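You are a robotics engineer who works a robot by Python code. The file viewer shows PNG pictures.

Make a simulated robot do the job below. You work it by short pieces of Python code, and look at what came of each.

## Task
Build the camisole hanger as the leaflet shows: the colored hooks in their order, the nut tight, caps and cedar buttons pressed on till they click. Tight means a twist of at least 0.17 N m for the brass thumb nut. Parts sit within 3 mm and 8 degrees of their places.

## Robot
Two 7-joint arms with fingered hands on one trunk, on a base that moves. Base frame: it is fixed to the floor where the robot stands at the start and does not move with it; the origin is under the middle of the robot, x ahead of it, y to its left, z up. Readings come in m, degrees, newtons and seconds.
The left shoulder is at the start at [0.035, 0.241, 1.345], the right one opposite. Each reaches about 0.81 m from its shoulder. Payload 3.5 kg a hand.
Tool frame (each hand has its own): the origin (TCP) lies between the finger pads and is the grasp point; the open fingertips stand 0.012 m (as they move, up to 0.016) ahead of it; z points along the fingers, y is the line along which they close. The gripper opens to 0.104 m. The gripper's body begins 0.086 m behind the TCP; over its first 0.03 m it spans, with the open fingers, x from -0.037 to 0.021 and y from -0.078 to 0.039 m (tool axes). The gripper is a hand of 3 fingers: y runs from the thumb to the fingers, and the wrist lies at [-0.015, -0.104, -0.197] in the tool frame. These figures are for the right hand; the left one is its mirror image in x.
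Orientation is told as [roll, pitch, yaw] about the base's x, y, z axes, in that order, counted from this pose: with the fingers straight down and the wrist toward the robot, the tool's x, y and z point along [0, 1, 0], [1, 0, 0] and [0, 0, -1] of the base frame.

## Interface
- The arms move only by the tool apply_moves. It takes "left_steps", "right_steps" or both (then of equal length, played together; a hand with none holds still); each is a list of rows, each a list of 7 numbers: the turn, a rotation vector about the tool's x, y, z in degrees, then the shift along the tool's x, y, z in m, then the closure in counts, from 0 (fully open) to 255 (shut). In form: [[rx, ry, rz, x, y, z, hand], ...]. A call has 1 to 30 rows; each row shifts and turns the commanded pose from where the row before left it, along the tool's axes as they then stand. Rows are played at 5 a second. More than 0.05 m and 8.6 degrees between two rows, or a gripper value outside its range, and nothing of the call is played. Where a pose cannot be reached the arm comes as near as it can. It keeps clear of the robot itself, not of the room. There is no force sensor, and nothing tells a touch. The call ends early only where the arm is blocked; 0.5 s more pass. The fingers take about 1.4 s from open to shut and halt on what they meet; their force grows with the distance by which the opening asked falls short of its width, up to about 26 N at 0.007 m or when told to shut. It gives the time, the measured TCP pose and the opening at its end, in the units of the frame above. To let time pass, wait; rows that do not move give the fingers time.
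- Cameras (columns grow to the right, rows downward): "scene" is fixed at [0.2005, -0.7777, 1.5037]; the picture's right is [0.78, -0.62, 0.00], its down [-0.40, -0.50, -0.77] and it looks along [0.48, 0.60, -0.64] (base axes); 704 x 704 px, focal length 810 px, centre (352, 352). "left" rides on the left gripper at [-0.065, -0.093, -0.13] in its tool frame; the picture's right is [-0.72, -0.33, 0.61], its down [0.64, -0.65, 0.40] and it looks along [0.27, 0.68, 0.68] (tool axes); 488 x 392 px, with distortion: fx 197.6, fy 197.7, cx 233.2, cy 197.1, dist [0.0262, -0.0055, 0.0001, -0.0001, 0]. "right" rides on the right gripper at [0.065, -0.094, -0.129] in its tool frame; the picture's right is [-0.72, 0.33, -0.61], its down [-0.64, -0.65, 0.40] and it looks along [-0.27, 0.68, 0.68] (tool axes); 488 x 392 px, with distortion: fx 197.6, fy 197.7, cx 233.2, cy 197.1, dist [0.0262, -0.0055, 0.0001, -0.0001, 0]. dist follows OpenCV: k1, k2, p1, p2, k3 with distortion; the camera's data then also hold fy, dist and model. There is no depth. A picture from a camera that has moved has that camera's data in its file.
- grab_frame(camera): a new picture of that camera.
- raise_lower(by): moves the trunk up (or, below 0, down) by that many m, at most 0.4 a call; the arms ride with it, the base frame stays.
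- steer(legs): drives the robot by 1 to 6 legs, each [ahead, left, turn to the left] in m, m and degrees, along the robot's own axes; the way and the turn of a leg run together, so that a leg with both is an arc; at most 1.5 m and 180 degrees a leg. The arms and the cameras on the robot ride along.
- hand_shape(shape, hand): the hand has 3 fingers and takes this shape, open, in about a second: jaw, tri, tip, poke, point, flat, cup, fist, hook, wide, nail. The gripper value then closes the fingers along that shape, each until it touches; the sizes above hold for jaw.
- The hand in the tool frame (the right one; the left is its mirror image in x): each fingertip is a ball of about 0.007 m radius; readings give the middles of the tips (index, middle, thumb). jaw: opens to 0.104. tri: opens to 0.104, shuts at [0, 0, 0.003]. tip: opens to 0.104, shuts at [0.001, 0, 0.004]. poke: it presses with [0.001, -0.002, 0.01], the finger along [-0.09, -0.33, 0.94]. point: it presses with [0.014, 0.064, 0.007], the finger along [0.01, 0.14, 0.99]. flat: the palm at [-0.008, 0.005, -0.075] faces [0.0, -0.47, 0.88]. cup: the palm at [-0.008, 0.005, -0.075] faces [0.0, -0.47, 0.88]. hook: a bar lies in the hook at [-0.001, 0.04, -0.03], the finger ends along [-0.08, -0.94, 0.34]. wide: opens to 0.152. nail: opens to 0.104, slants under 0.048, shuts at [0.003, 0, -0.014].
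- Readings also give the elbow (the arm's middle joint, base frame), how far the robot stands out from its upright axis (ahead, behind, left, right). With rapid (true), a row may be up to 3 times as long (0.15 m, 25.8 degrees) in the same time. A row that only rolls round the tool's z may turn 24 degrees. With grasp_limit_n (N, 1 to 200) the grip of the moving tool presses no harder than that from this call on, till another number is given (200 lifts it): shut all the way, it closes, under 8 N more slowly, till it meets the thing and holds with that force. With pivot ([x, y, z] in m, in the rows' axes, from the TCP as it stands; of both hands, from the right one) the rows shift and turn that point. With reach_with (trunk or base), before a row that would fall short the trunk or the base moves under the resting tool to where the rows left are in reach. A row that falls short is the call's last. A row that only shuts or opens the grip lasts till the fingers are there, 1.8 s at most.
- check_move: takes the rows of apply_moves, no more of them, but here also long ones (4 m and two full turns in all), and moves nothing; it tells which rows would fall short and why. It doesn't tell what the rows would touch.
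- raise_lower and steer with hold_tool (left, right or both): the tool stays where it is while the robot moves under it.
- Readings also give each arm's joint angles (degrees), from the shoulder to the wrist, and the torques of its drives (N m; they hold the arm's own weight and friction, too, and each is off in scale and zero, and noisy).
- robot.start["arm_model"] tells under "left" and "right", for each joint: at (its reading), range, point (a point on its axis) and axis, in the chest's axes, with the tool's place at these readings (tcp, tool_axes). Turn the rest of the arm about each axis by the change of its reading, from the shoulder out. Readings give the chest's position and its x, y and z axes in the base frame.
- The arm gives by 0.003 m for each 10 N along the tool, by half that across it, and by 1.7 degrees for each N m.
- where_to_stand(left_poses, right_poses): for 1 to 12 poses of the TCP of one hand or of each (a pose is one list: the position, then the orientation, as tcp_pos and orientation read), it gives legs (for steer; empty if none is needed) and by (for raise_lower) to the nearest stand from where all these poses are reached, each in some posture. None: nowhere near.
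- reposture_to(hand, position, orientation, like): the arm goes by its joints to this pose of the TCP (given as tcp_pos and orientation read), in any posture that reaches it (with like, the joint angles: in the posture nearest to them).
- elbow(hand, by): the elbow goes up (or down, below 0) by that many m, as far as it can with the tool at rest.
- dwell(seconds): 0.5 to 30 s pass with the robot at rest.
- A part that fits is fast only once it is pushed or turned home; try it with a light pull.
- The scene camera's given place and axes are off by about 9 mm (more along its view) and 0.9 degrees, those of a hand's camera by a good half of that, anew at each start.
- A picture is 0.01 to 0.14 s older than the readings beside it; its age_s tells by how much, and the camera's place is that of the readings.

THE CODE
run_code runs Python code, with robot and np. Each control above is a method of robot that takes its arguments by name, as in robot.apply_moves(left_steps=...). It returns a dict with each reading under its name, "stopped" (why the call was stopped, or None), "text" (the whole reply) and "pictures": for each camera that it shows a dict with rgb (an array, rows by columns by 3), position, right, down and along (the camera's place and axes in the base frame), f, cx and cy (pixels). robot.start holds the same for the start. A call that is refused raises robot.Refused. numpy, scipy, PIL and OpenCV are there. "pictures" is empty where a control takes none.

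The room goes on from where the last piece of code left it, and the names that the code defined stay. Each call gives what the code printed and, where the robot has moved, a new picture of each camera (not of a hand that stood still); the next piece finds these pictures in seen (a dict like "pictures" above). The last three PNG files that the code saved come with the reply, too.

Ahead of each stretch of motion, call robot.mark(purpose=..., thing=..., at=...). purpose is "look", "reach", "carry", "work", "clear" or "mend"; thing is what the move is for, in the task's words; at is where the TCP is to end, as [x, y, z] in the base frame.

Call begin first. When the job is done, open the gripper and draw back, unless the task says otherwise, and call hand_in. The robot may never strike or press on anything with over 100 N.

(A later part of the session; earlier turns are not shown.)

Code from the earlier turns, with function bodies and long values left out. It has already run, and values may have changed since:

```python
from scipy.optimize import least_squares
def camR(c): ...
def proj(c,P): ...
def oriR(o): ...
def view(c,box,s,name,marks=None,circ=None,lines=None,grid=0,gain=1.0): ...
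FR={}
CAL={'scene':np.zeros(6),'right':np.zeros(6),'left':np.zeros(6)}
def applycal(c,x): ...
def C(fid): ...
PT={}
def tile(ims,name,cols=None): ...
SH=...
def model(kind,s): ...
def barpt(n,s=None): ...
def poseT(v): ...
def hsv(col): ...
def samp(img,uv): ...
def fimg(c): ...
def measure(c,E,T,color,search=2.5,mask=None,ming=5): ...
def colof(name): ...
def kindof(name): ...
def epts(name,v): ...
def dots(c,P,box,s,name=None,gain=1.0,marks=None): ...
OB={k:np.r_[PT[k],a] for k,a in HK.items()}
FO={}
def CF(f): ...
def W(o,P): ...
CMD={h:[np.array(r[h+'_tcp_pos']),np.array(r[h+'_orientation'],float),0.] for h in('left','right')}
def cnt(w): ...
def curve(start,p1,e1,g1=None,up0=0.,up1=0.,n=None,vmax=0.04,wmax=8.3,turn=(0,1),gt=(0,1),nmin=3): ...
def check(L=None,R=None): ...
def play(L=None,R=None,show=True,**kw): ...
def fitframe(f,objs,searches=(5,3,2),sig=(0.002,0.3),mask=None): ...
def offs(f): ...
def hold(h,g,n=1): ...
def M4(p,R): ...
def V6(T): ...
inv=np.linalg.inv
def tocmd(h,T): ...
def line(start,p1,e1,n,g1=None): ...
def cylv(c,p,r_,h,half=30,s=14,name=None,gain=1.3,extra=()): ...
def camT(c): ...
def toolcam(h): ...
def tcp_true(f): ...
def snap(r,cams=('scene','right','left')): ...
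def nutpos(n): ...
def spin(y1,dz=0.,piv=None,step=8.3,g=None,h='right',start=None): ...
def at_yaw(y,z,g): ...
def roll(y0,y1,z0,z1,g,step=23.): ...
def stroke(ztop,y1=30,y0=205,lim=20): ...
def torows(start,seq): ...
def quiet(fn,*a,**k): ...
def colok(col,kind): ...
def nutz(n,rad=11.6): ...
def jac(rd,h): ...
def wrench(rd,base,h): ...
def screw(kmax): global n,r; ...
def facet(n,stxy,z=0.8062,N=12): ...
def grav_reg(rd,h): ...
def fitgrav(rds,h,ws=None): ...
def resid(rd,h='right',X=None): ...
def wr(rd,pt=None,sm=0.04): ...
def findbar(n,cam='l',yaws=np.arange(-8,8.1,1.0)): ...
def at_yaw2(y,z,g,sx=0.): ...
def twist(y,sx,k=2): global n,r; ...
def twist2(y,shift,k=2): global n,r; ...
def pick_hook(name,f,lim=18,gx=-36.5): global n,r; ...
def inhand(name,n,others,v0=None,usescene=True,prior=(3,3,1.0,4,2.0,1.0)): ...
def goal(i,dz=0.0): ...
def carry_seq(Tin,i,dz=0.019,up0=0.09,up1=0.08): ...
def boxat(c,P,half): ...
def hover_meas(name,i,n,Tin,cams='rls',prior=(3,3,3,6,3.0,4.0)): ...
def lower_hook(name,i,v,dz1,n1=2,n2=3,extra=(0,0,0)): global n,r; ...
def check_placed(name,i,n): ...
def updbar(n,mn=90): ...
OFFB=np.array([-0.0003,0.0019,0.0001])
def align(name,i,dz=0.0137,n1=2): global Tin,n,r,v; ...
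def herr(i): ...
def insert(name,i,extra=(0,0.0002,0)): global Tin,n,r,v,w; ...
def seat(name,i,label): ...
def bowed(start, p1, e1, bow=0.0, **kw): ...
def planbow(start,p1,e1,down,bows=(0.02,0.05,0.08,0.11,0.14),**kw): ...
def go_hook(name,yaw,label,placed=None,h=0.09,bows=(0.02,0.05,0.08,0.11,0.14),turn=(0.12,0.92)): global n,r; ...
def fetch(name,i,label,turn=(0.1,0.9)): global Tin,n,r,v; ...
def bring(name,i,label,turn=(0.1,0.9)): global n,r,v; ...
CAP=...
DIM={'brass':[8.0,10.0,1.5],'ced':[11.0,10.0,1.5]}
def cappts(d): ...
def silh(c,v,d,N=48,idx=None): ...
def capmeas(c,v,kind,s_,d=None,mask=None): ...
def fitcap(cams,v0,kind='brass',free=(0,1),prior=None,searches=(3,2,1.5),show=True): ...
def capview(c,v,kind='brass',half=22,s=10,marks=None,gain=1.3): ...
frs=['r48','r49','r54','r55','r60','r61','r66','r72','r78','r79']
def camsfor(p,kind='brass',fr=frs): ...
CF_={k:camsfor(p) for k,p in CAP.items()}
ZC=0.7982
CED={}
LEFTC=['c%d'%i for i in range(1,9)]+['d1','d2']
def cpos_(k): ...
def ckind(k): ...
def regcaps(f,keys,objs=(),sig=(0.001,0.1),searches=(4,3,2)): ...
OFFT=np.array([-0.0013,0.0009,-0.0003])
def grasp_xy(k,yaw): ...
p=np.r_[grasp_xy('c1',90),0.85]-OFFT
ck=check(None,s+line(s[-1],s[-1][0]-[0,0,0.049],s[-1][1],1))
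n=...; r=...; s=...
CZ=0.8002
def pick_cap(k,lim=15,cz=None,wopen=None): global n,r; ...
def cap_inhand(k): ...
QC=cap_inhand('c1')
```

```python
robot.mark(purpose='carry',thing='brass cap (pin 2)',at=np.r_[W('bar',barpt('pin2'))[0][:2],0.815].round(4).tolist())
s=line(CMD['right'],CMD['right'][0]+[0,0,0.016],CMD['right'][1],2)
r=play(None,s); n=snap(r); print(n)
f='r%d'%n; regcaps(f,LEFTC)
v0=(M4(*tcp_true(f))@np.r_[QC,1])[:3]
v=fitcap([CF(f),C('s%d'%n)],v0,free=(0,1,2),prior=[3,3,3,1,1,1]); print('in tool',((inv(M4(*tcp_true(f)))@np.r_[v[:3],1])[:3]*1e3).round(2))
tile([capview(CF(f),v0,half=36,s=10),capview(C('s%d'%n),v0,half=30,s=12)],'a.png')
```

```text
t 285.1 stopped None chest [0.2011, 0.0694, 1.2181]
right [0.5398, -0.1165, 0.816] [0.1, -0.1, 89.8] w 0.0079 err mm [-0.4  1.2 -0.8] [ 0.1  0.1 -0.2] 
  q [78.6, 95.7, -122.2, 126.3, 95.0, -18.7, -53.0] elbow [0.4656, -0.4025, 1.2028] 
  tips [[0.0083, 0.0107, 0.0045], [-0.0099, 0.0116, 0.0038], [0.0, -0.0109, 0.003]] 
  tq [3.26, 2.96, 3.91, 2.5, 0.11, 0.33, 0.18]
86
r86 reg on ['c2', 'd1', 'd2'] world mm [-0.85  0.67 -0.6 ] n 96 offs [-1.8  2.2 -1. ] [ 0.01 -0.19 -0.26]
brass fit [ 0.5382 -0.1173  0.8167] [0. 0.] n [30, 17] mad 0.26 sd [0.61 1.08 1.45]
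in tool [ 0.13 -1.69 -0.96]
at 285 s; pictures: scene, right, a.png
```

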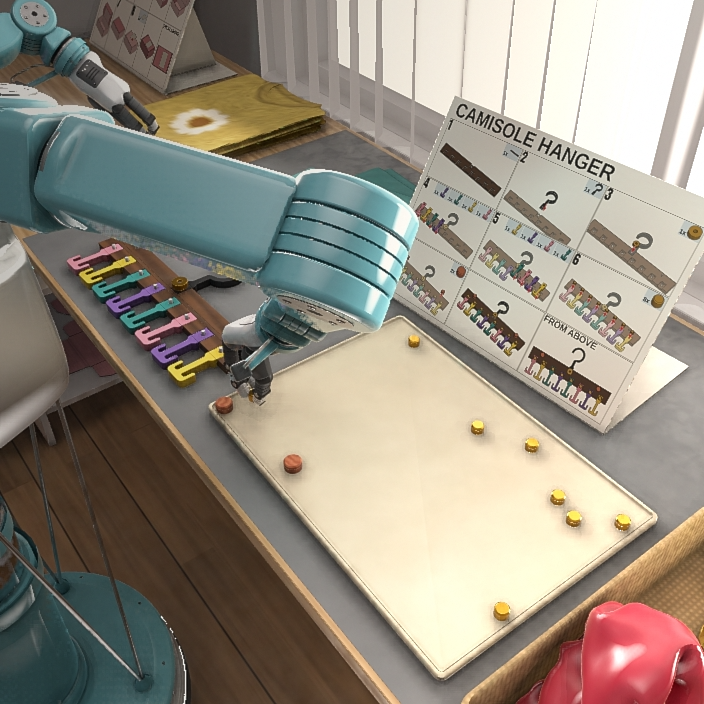

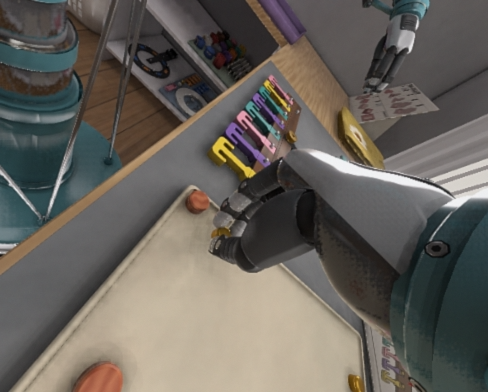

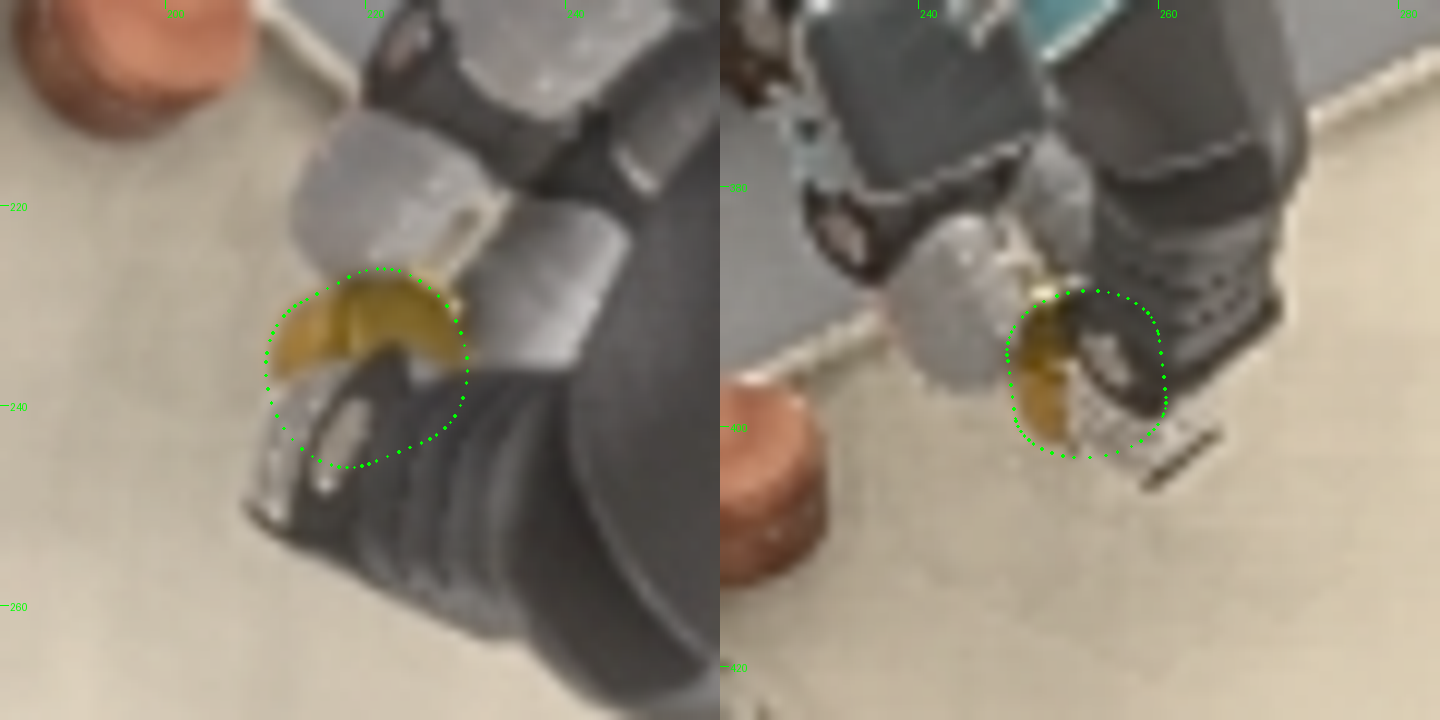

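```python
QC=np.array([-0.0003,0.0007,0.0022])
def pinp(t): return W('bar',barpt(t))[0]
def seatp(t): p=pinp(t); return np.array([p[0],p[1],SH['zb']*1e-3+0.010])   # middle of the top face when home
def carry_cap(t,yaw,label,turn=(0.1,0.9),gap=0.005,up0=0.07,off=OFFB,bows=(0,0.03,0.06,0.09)):
    global r,n
    top=seatp(t)+[0,0,pinp(t)[2]-SH['zb']*1e-3+gap]; p=top-oriR([0,0,yaw])@QC-off
    s=planbow(CMD['right'],p,yaw,0.018,bows=bows,up0=up0,up1=0.06,turn=turn,nmin=10,vmax=0.045)
    if s is None: return False
    robot.mark(purpose='carry',thing=label,at=p.round(4).tolist())
    r=play(None,s); n=snap(r); print(n); updbar(n); return True
def meas_cap(t,kind='brass',cams='rls',prior=(1.5,1.5,0.8,1,1,1),save='a.png'):
    for k in 'rl': quiet(fitframe,k+str(n),['bar'],sig=(0.001,0.1),searches=(4,3,2,1.5))
    f='r%d'%n; T=M4(*tcp_true(f)); v0=(T@np.r_[QC,1])[:3]; g=seatp(t)
    cs={'r':CF(f),'l':CF('l%d'%n),'s':C('s%d'%n)}
    v=fitcap([cs[k] for k in cams],v0,kind,free=(0,1,2),prior=prior,searches=(3,2,1.5))
    q=(inv(T)@np.r_[v[:3],1])[:3]
    print('offs',(offs(f)[0]*1e3).round(1),offs(f)[1].round(1),'pred-seat',((v0-g)*1e3).round(2),'fit-seat',((v[:3]-g)*1e3).round(2),'in tool',(q*1e3).round(2),'F',wr(r)[0][:3])
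    mk=[pinp(t),pinp(t)*[1,1,0]+[0,0,SH['zb']*1e-3]]
    tile([capview(cs['r'],v,kind,half=30,s=10,marks=mk),capview(cs['l'],v,kind,half=25,s=12,marks=mk),capview(cs['s'],v,kind,half=20,s=15,marks=mk)],save)
    return v,q
print(OFFB)
if carry_cap('pin2',10,'brass cap (pin 2)',turn=(0.35,0.95),up0=0.05):
    v,q=meas_cap('pin2')
```

```text
[-0.0003  0.0019  0.0001]
bow 0 rows 19
t 289.1 stopped None chest [0.2007, 0.0686, 1.2208]
right [0.5539, 0.2905, 0.8182] [0.0, -0.2, 10.1] w 0.0079 err mm [-2.4  1.   1.3] [ 0.  -0.2  0.1] 
  q [58.9, 2.6, -86.6, 87.5, 15.6, -96.8, 99.6] elbow [0.5363, -0.0072, 1.0337] 
  tips [[0.0094, 0.0095, 0.0042], [-0.0099, 0.0116, 0.0038], [0.0, -0.0109, 0.003]] 
  tq [11.42, -2.7, 4.46, 3.29, -0.63, 0.11, 0.1]
87
bar [0.5725 0.1713 0.7935 0.3977] moved [0.02 0.01] -0.02 167
brass fit [0.5554 0.2902 0.8144] [0. 0.] n [12, 13, 12] mad 0.27 sd [0.13 0.19 0.24]
offs [-2.3  1.9  0.3] [-0.1 -0.3  0.2] pred-seat [-2.1  -0.05 11.52] fit-seat [-1.43 -1.09 10.87] in tool [-1.44  1.17  2.86] F [0.11 0.17 0.82]
at 289 s; pictures: scene, right, a.png
```

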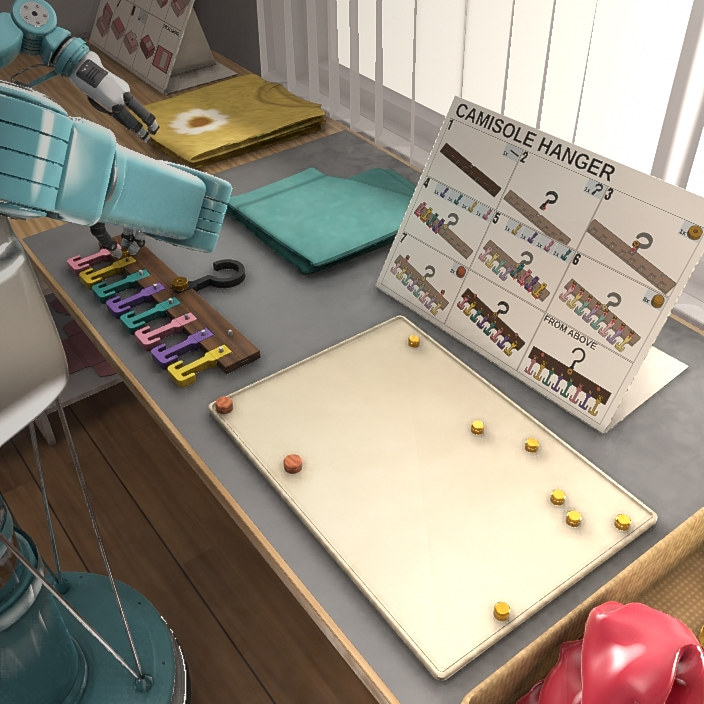

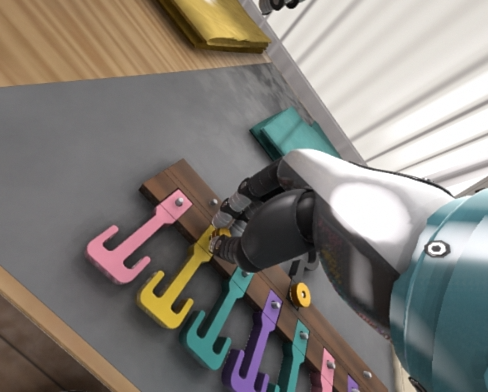

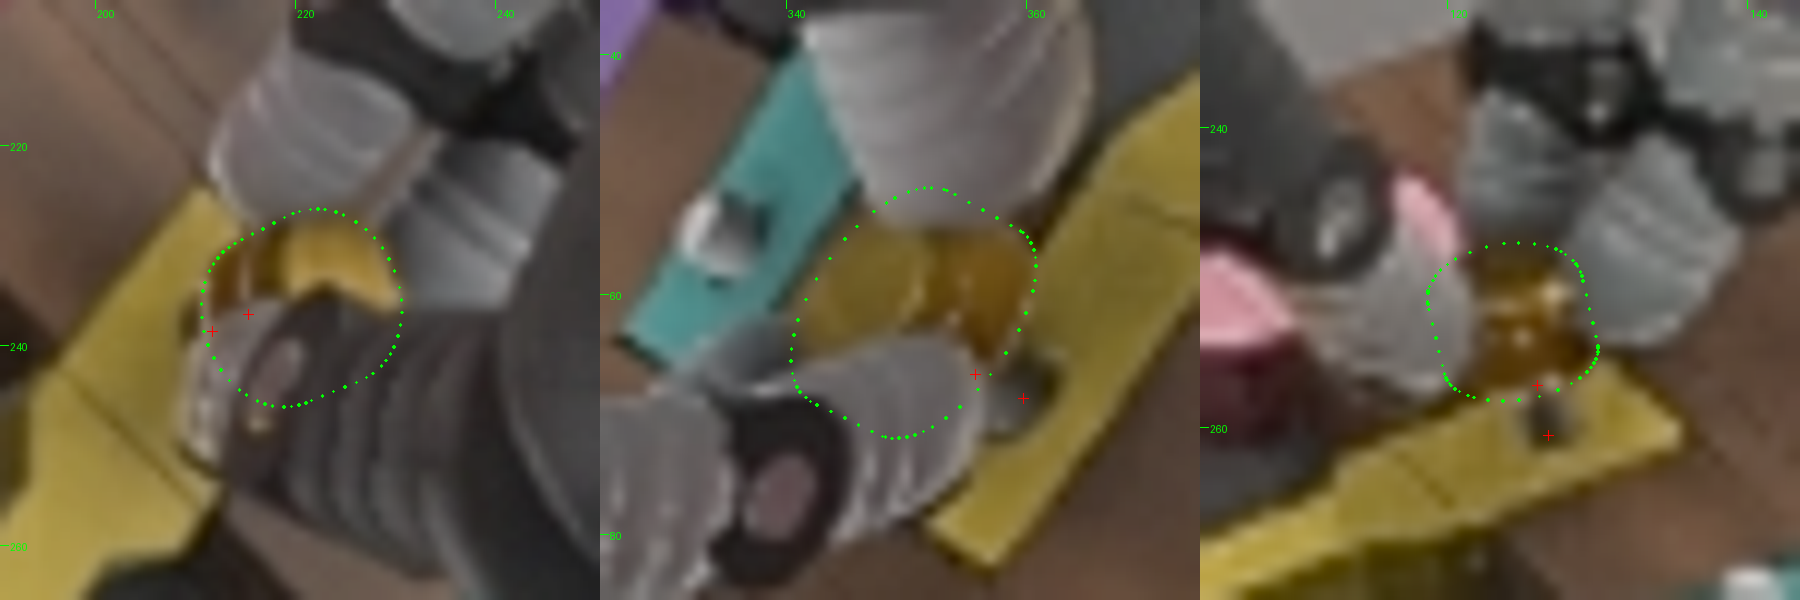

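```python
def capwire(c,v,kind='brass',half=16,s=20,gain=1.6,pin=None,ctr=None):
    p,R=poseT(np.r_[v,0,0,0][:6]); R_,H_,rf=DIM[kind]; a=np.linspace(0,2*np.pi,60); ring=lambda q,z:p+np.c_[q*np.cos(a),q*np.sin(a),0*a+z]@R.T*1e-3
    cam=(c['position']-p)@R; a0=np.arctan2(cam[1],cam[0]); near=np.cos(a-a0)>0
    P=np.r_[ring(R_-rf,0),ring(R_,-H_)[near],p+silh(c,np.r_[v,0,0,0][:6],DIM[kind])[:,:3]@R.T*1e-3]
    if pin is not None:
        pp=pinp(pin); P=np.r_[P,(np.c_[np.cos(a),np.sin(a),0*a]*0.00315+[pp[0],pp[1],SH['zb']*1e-3])[::3]]
    return dots(c,P,boxat(c,(p if ctr is None else ctr)-[0,0,0.006],(half,half)),s,gain=gain)
f='r%d'%n; T=M4(*tcp_true(f)); v0=(T@np.r_[QC,1])[:3]
cs=[CF(f),CF('l%d'%n),C('s%d'%n)]
tile([capwire(c,vv,half=h,s=300/h,pin='pin2',ctr=v0) for vv in (v0,v[:3]) for c,h in zip(cs,(15,20,12))],'a.png',3)
ims=[]
for f in ('r85','r86','r87'):
    T=M4(*tcp_true(f)); ims.append(view(CF(f),(205,220,235,250),20,None,grid=5,gain=1.5))
tile(ims,'b.png')
```

```text
at 289 s; pictures: a.png, b.png
```

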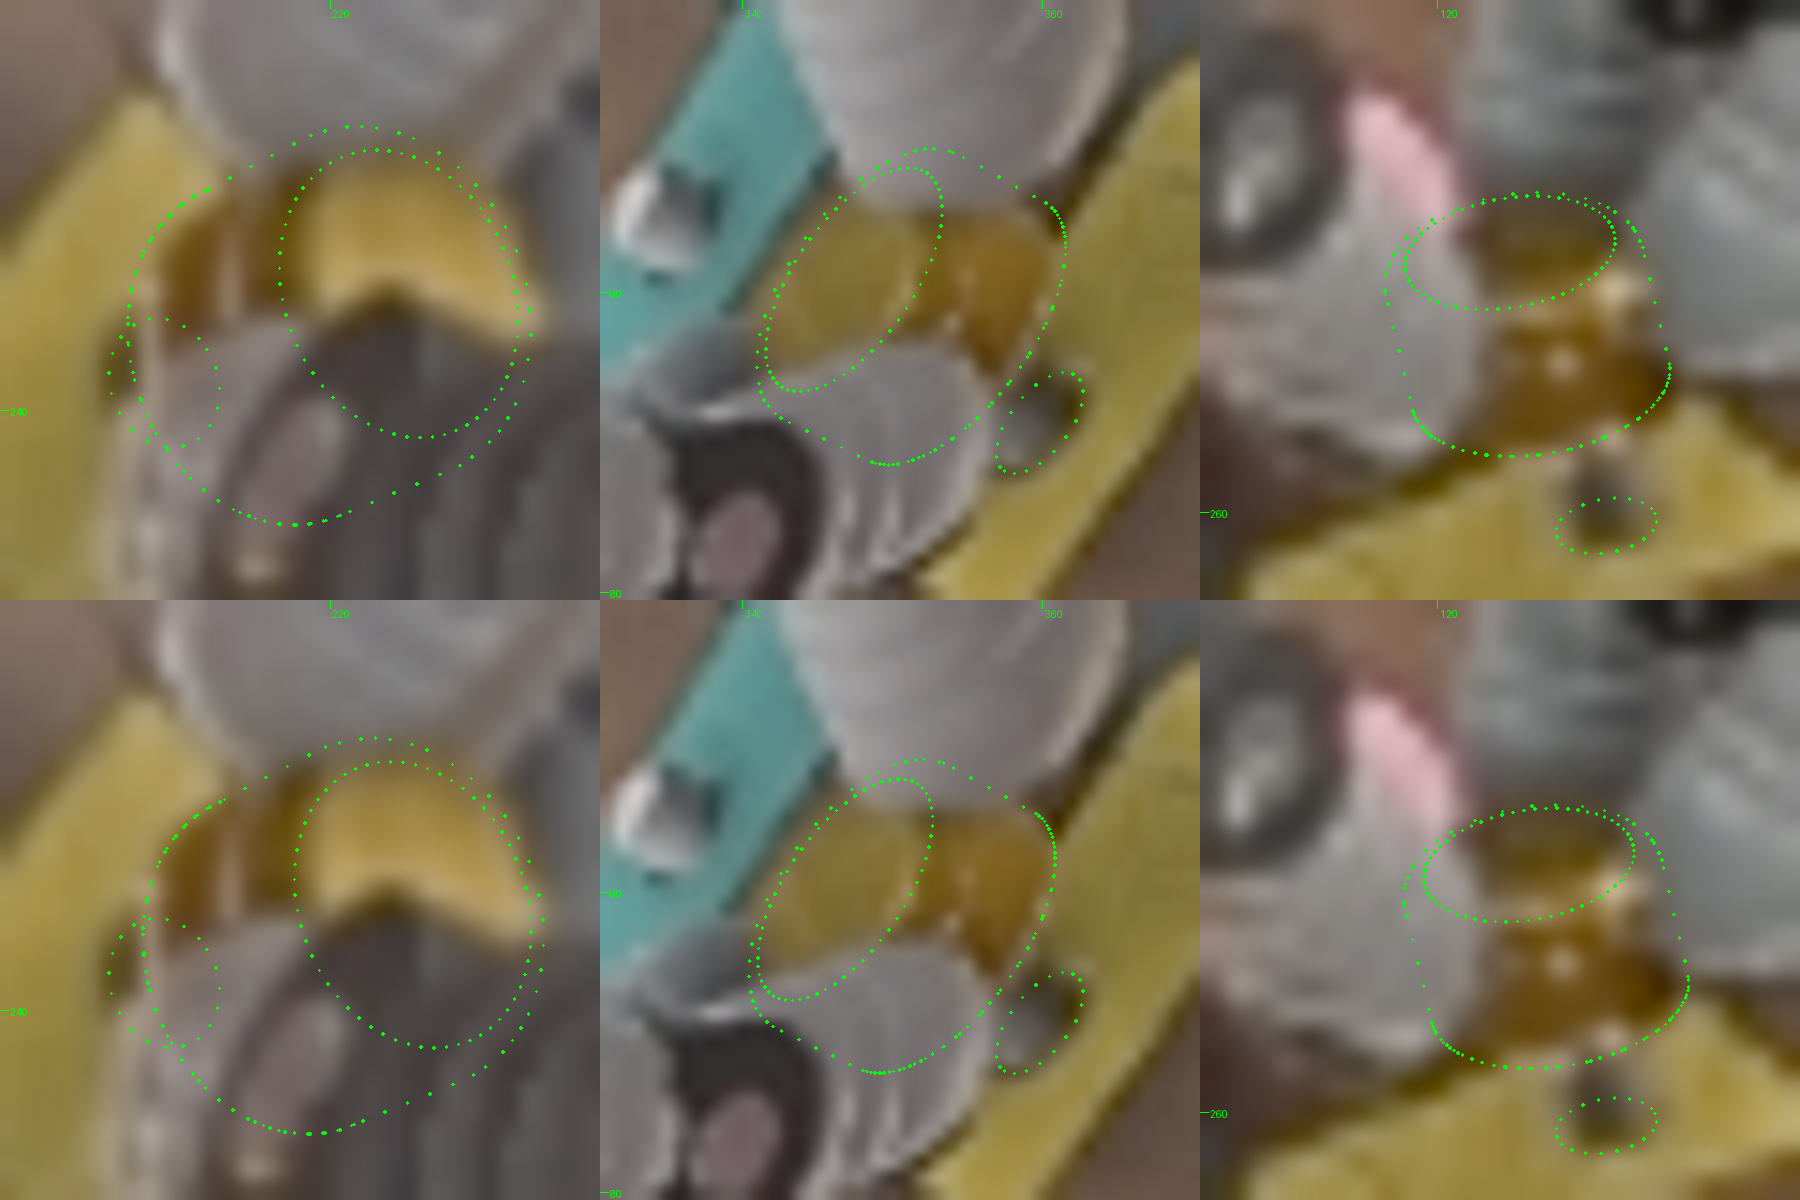

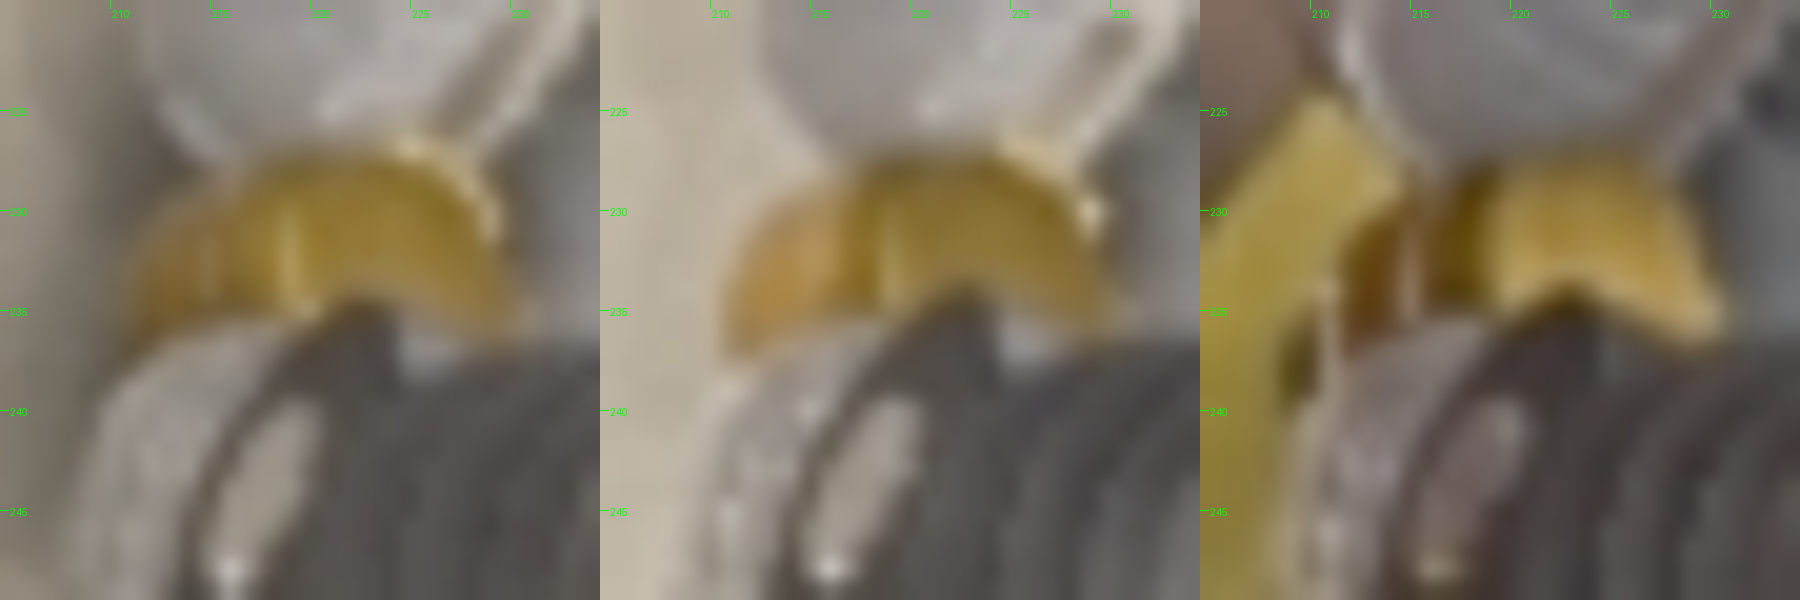

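```python
QC=np.array([-0.0009,0.0010,0.0025])
def cap_now(): return (M4(*tcp_true('r%d'%n))@np.r_[QC,1])[:3]
e=cap_now()-seatp('pin2'); print(e*1e3)
p0=CMD['right'][0]-e   # commanded TCP for the cap at home
s=line(CMD['right'],p0+[0,0,0.0080],CMD['right'][1],1); s+=line(s[-1],p0+[0,0,0.0035],CMD['right'][1],2)
robot.mark(purpose='work',thing='brass cap (pin 2)',at=p0.round(4).tolist())
r=play(None,s); n=snap(r); print(n); updbar(n)
v,q=meas_cap('pin2')
```

```text
[-1.69612094 -0.58897816 11.2258153 ]
t 290.0 stopped None chest [0.2004, 0.0686, 1.2208]
right [0.5563, 0.2917, 0.8118] [0.1, -0.3, 10.3] w 0.0079 err mm [-1.7  1.6  2.6] [ 0.2 -0.3  0.3] 
  q [58.4, 2.5, -86.9, 86.3, 15.1, -95.5, 99.5] elbow [0.535, -0.0075, 1.0329] 
  tips [[0.0094, 0.0095, 0.0042], [-0.0099, 0.0116, 0.0038], [0.0, -0.0109, 0.003]] 
  tq [10.99, -2.39, 4.52, 2.43, -0.52, -0.15, 0.08]
88
bar [0.5725 0.1713 0.7935 0.3991] moved [ 0.01 -0.03] 0.0 165
brass fit [0.5572 0.2914 0.8083] [0. 0.] n [17, 24, 5] mad 0.25 sd [0.12 0.15 0.19]
offs [-1.9  2.1  1.3] [-0.1 -0.4  0.3] pred-seat [0.49 0.23 4.51] fit-seat [0.39 0.15 4.76] in tool [-0.96  0.89  2.26] F [-0.85  0.58  1.81]
at 290 s; pictures: scene, right, a.png
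```

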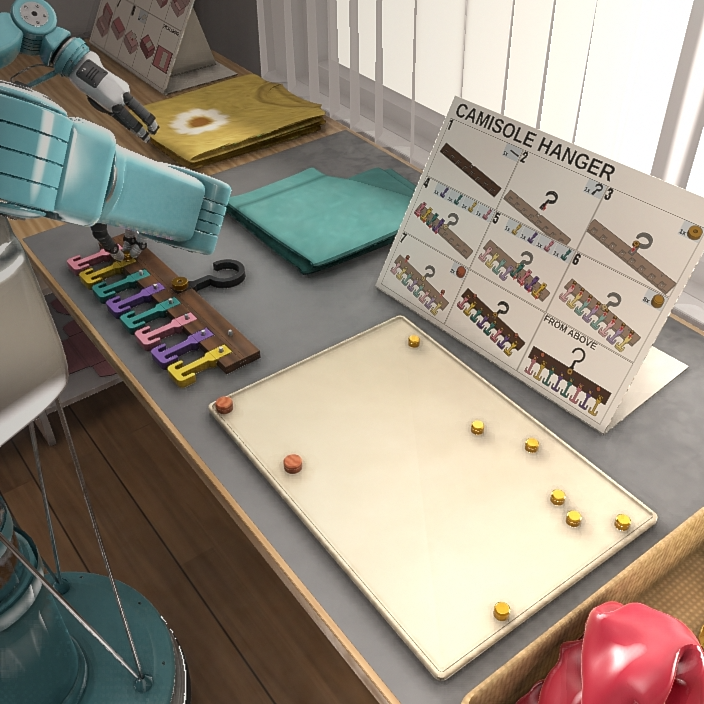

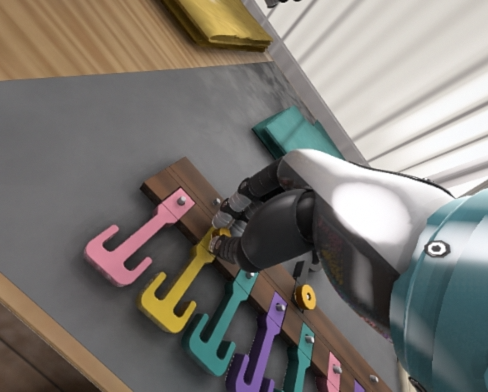

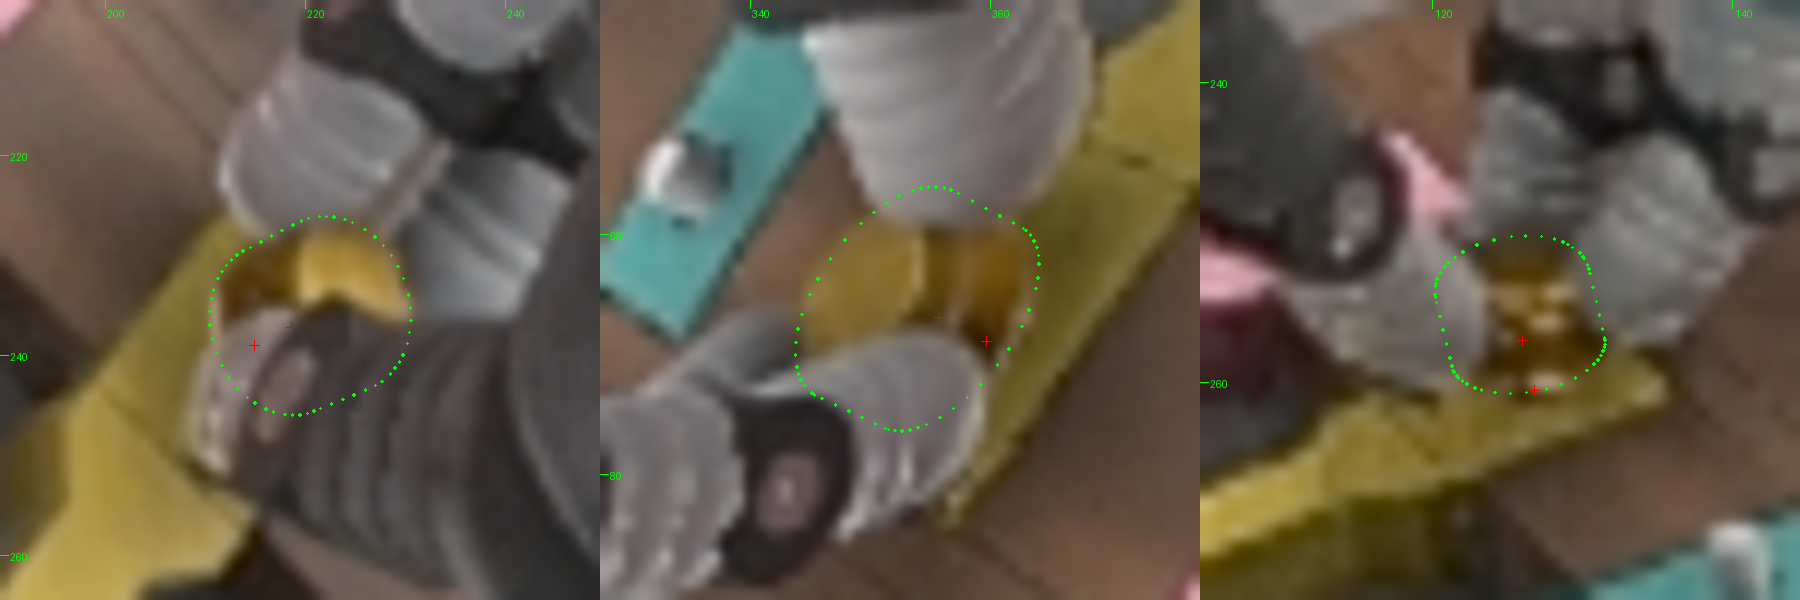

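```python
s=line(CMD['right'],CMD['right'][0]-[0.0002,0.0001,0.004],CMD['right'][1],2)
r=play(None,s); n=snap(r); print(n); updbar(n)
v,q=meas_cap('pin2')
```

```text
t 290.8 stopped None chest [0.2004, 0.0685, 1.2208]
right [0.5571, 0.2915, 0.8076] [0.0, -0.4, 10.3] w 0.0081 err mm [-0.7  1.5  2.4] [ 0.1 -0.4  0.3] 
  q [58.1, 2.4, -87.0, 85.7, 14.7, -94.9, 99.5] elbow [0.536, -0.0092, 1.0301] 
  tips [[0.0089, 0.0083, 0.003], [-0.0099, 0.0116, 0.0038], [-0.0012, -0.0113, 0.0026]] 
  tq [9.78, -2.63, 3.92, 2.13, -0.38, 0.19, 0.12]
89
bar [0.5734 0.1711 0.7935 0.1661] moved [ 0.89 -0.22] -0.23 164
brass fit [0.561  0.2895 0.8012] [0. 0.] n [20, 9, 32] mad 0.49 sd [0.12 0.15 0.18]
offs [-0.9  2.   1.8] [-0.1 -0.5  0.3] pred-seat [-0.12  0.22  0.97] fit-seat [ 2.77 -1.59 -2.3 ] in tool [-3.19  3.49  5.79] F [0.82 1.01 5.13]
at 291 s; pictures: scene, right, a.png
```

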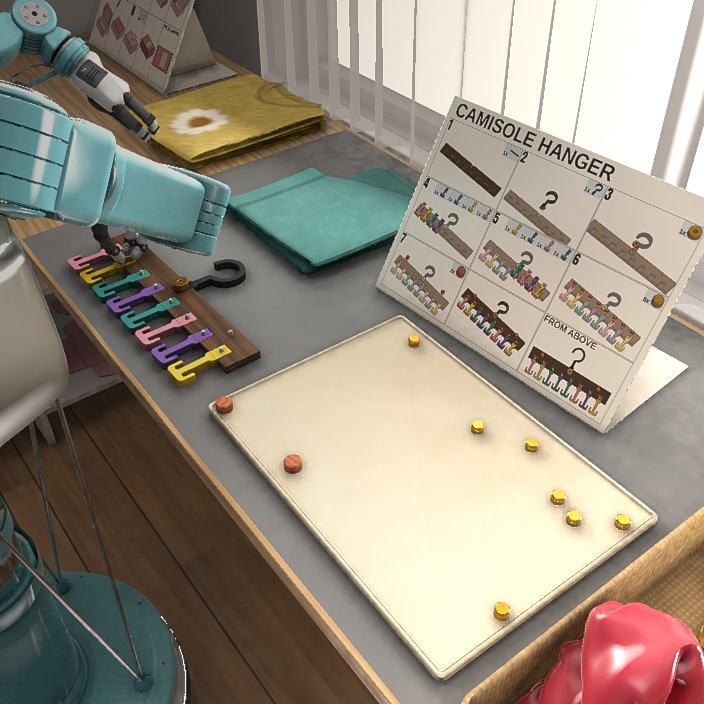

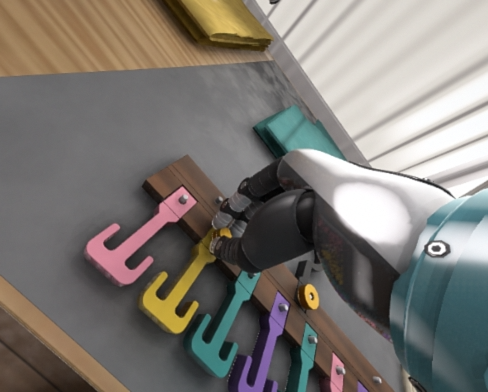

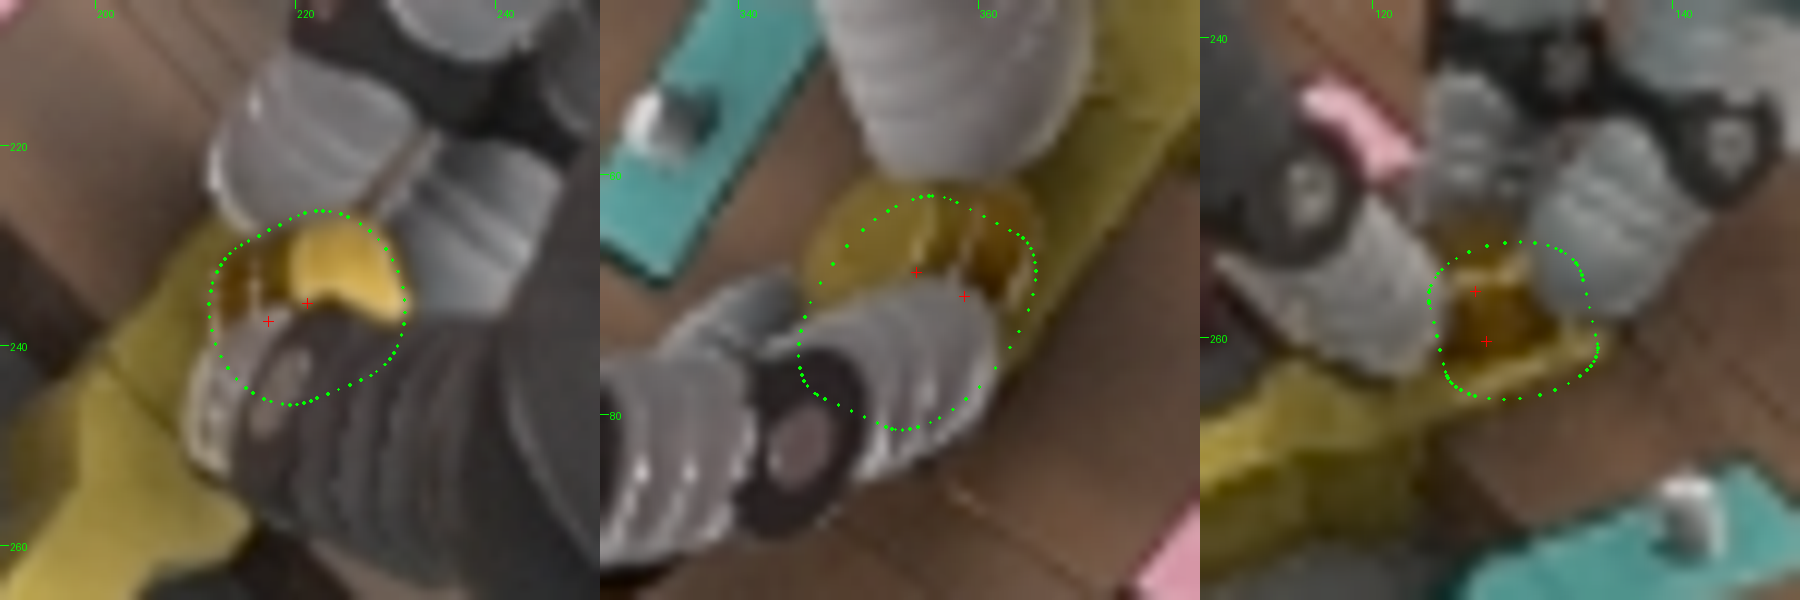

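```python
def show_cap(t,kind='brass',name='a.png',fr=None,at=None):
    fr=fr or [n]; ims=[]
    for m in fr:
        for k in 'rl': quiet(fitframe,k+str(m),['bar'],sig=(0.001,0.1),searches=(4,3,2,1.5))
        v0=(M4(*tcp_true('r%d'%m))@np.r_[QC,1])[:3]; rd=FR['r%d'%m]['rd']
        print(m,'cap by hand - seat',((v0-seatp(t))*1e3).round(2),'F',wr(rd)[0][:3],'w',rd['right_grip_width'])
        vv=v0 if at is None else at
        ims+=[capwire(c,vv,kind,half=h,s=300/h,ctr=seatp(t)) for c,h in zip([CF('r%d'%m),CF('l%d'%m),C('s%d'%m)],(20,20,12))]
    tile(ims,name,3)
s=line(CMD['right'],CMD['right'][0]-[0.0003,0.0,0.004],CMD['right'][1],2)
r=play(None,s); n=snap(r); print(n); updbar(n)
show_cap('pin2',fr=[n-1,n],at=seatp('pin2'))
```

```text
t 291.5 stopped None chest [0.2003, 0.0679, 1.22]
right [0.5555, 0.2921, 0.8069] [0.2, -0.6, 10.3] w 0.0082 err mm [-2.   2.1  5.7] [ 0.3 -0.6  0.3] 
  q [57.9, 2.4, -87.1, 85.5, 14.3, -94.7, 99.7] elbow [0.5327, -0.0081, 1.0295] 
  tips [[0.0089, 0.0083, 0.003], [-0.0099, 0.0116, 0.0038], [-0.0006, -0.0107, 0.0024]] 
  tq [7.77, -1.91, 2.63, 1.78, 0.36, 0.11, 0.04]
90
bar [0.5734 0.171  0.7935 0.1789] moved [ 0.01 -0.03] 0.01 168
89 cap by hand - seat [-0.16  0.23  1.05] F [0.82 1.01 5.13] w 0.0081
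90 cap by hand - seat [-0.26  0.39 -0.18] F [-0.03 -0.45  8.99] w 0.0082
at 292 s; pictures: scene, a.png
```

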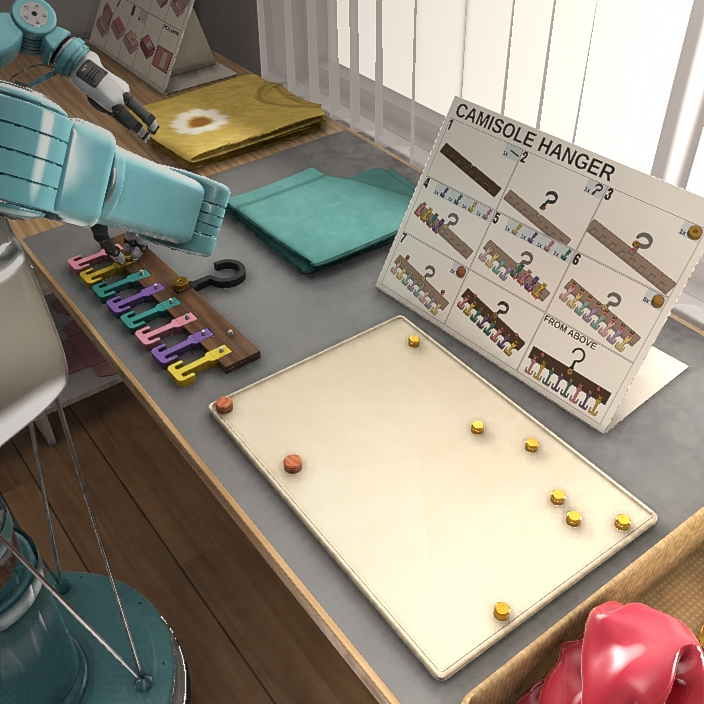

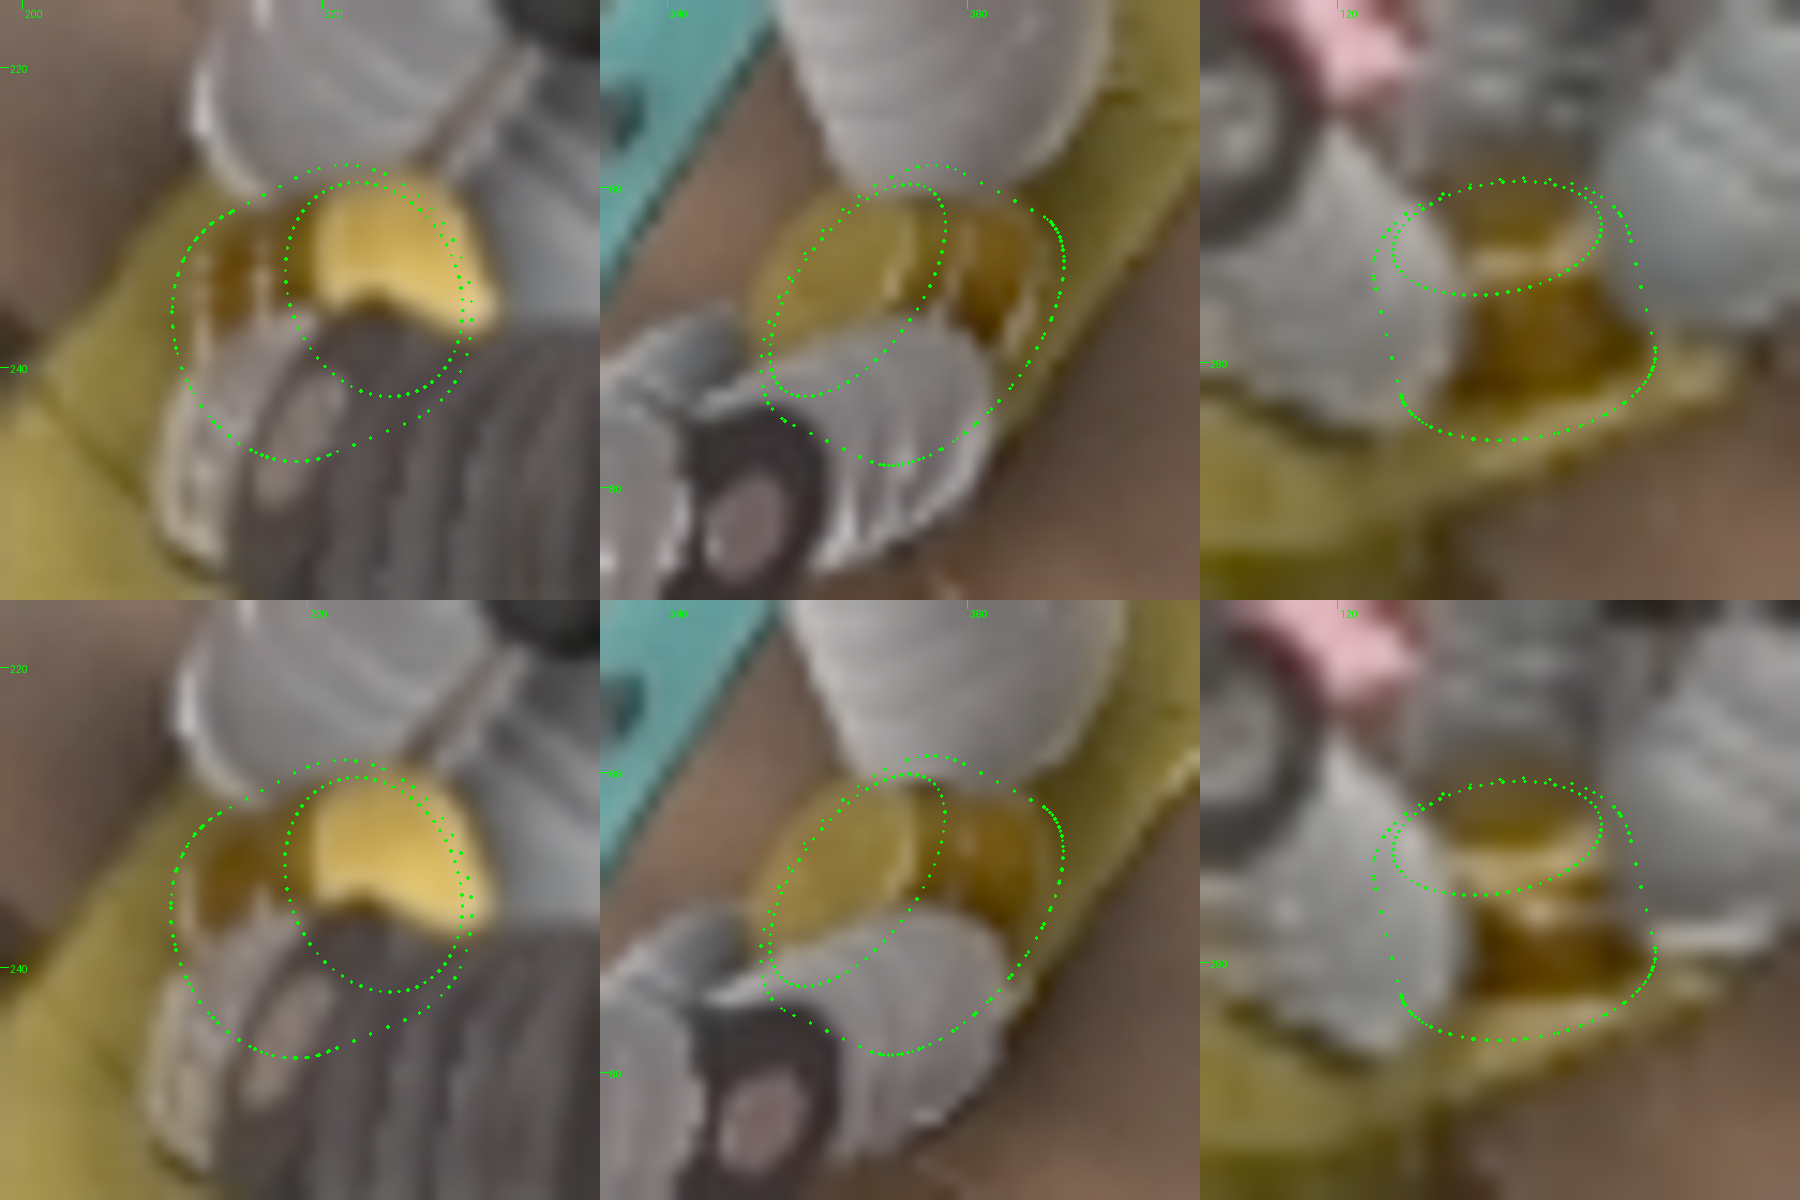

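```python
ptrue=tcp_true('r%d'%n)[0]; print(ptrue, CMD['right'][0])
OFFP=np.array([-0.0012,0.0020,0.0003])
def over(t,z,q=(0,0.0013),yaw=None):
    yaw=CMD['right'][1][2] if yaw is None else yaw
    return np.r_[seatp(t)[:2]-(oriR([0,0,yaw])@[q[0],q[1],0])[:2],z]-OFFP
E=CMD['right'][1].copy(); pc=CMD['right'][0].copy()
s=[[np.r_[pc[:2],0.8045],E,255],[np.r_[pc[:2],0.8055],E,cnt(0.016)],[np.r_[pc[:2],0.8055],E,cnt(0.016)]]
s+=line(s[-1],over('pin2',0.8205),E,2); s+=[[s[-1][0],E,255]]
robot.mark(purpose='work',thing='brass cap (pin 2)',at=over('pin2',0.812).round(4).tolist())
r=play(None,s); n=snap(r); print(n); updbar(n)
show_cap('pin2',at=seatp('pin2'))
```

```text
[0.55676073 0.29214859 0.80581513] [0.5575154  0.290031   0.80117519]
t 294.7 stopped None chest [0.2003, 0.0681, 1.2215]
right [0.5574, 0.2887, 0.8203] [-0.1, -0.3, 10.1] w 0.0 err mm [-0.7 -0.1  0.1] [-0.  -0.3  0.1] 
  q [59.4, 3.1, -86.8, 88.0, 16.1, -96.7, 99.6] elbow [0.5396, -0.0114, 1.0356] 
  tips [[0.0076, 0.005, 0.0039], [-0.0081, 0.0027, 0.0045], [0.0003, -0.0045, 0.0029]] 
  tq [11.19, -2.95, 4.79, 2.79, -0.61, 0.1, 0.13]
91
bar [0.5733 0.1711 0.7935 0.1615] moved [-0.08  0.01] -0.02 178
91 cap by hand - seat [-0.06 -1.61 14.47] F [0.32 0.39 1.31] w 0.0
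at 295 s; pictures: scene, right, a.png
```

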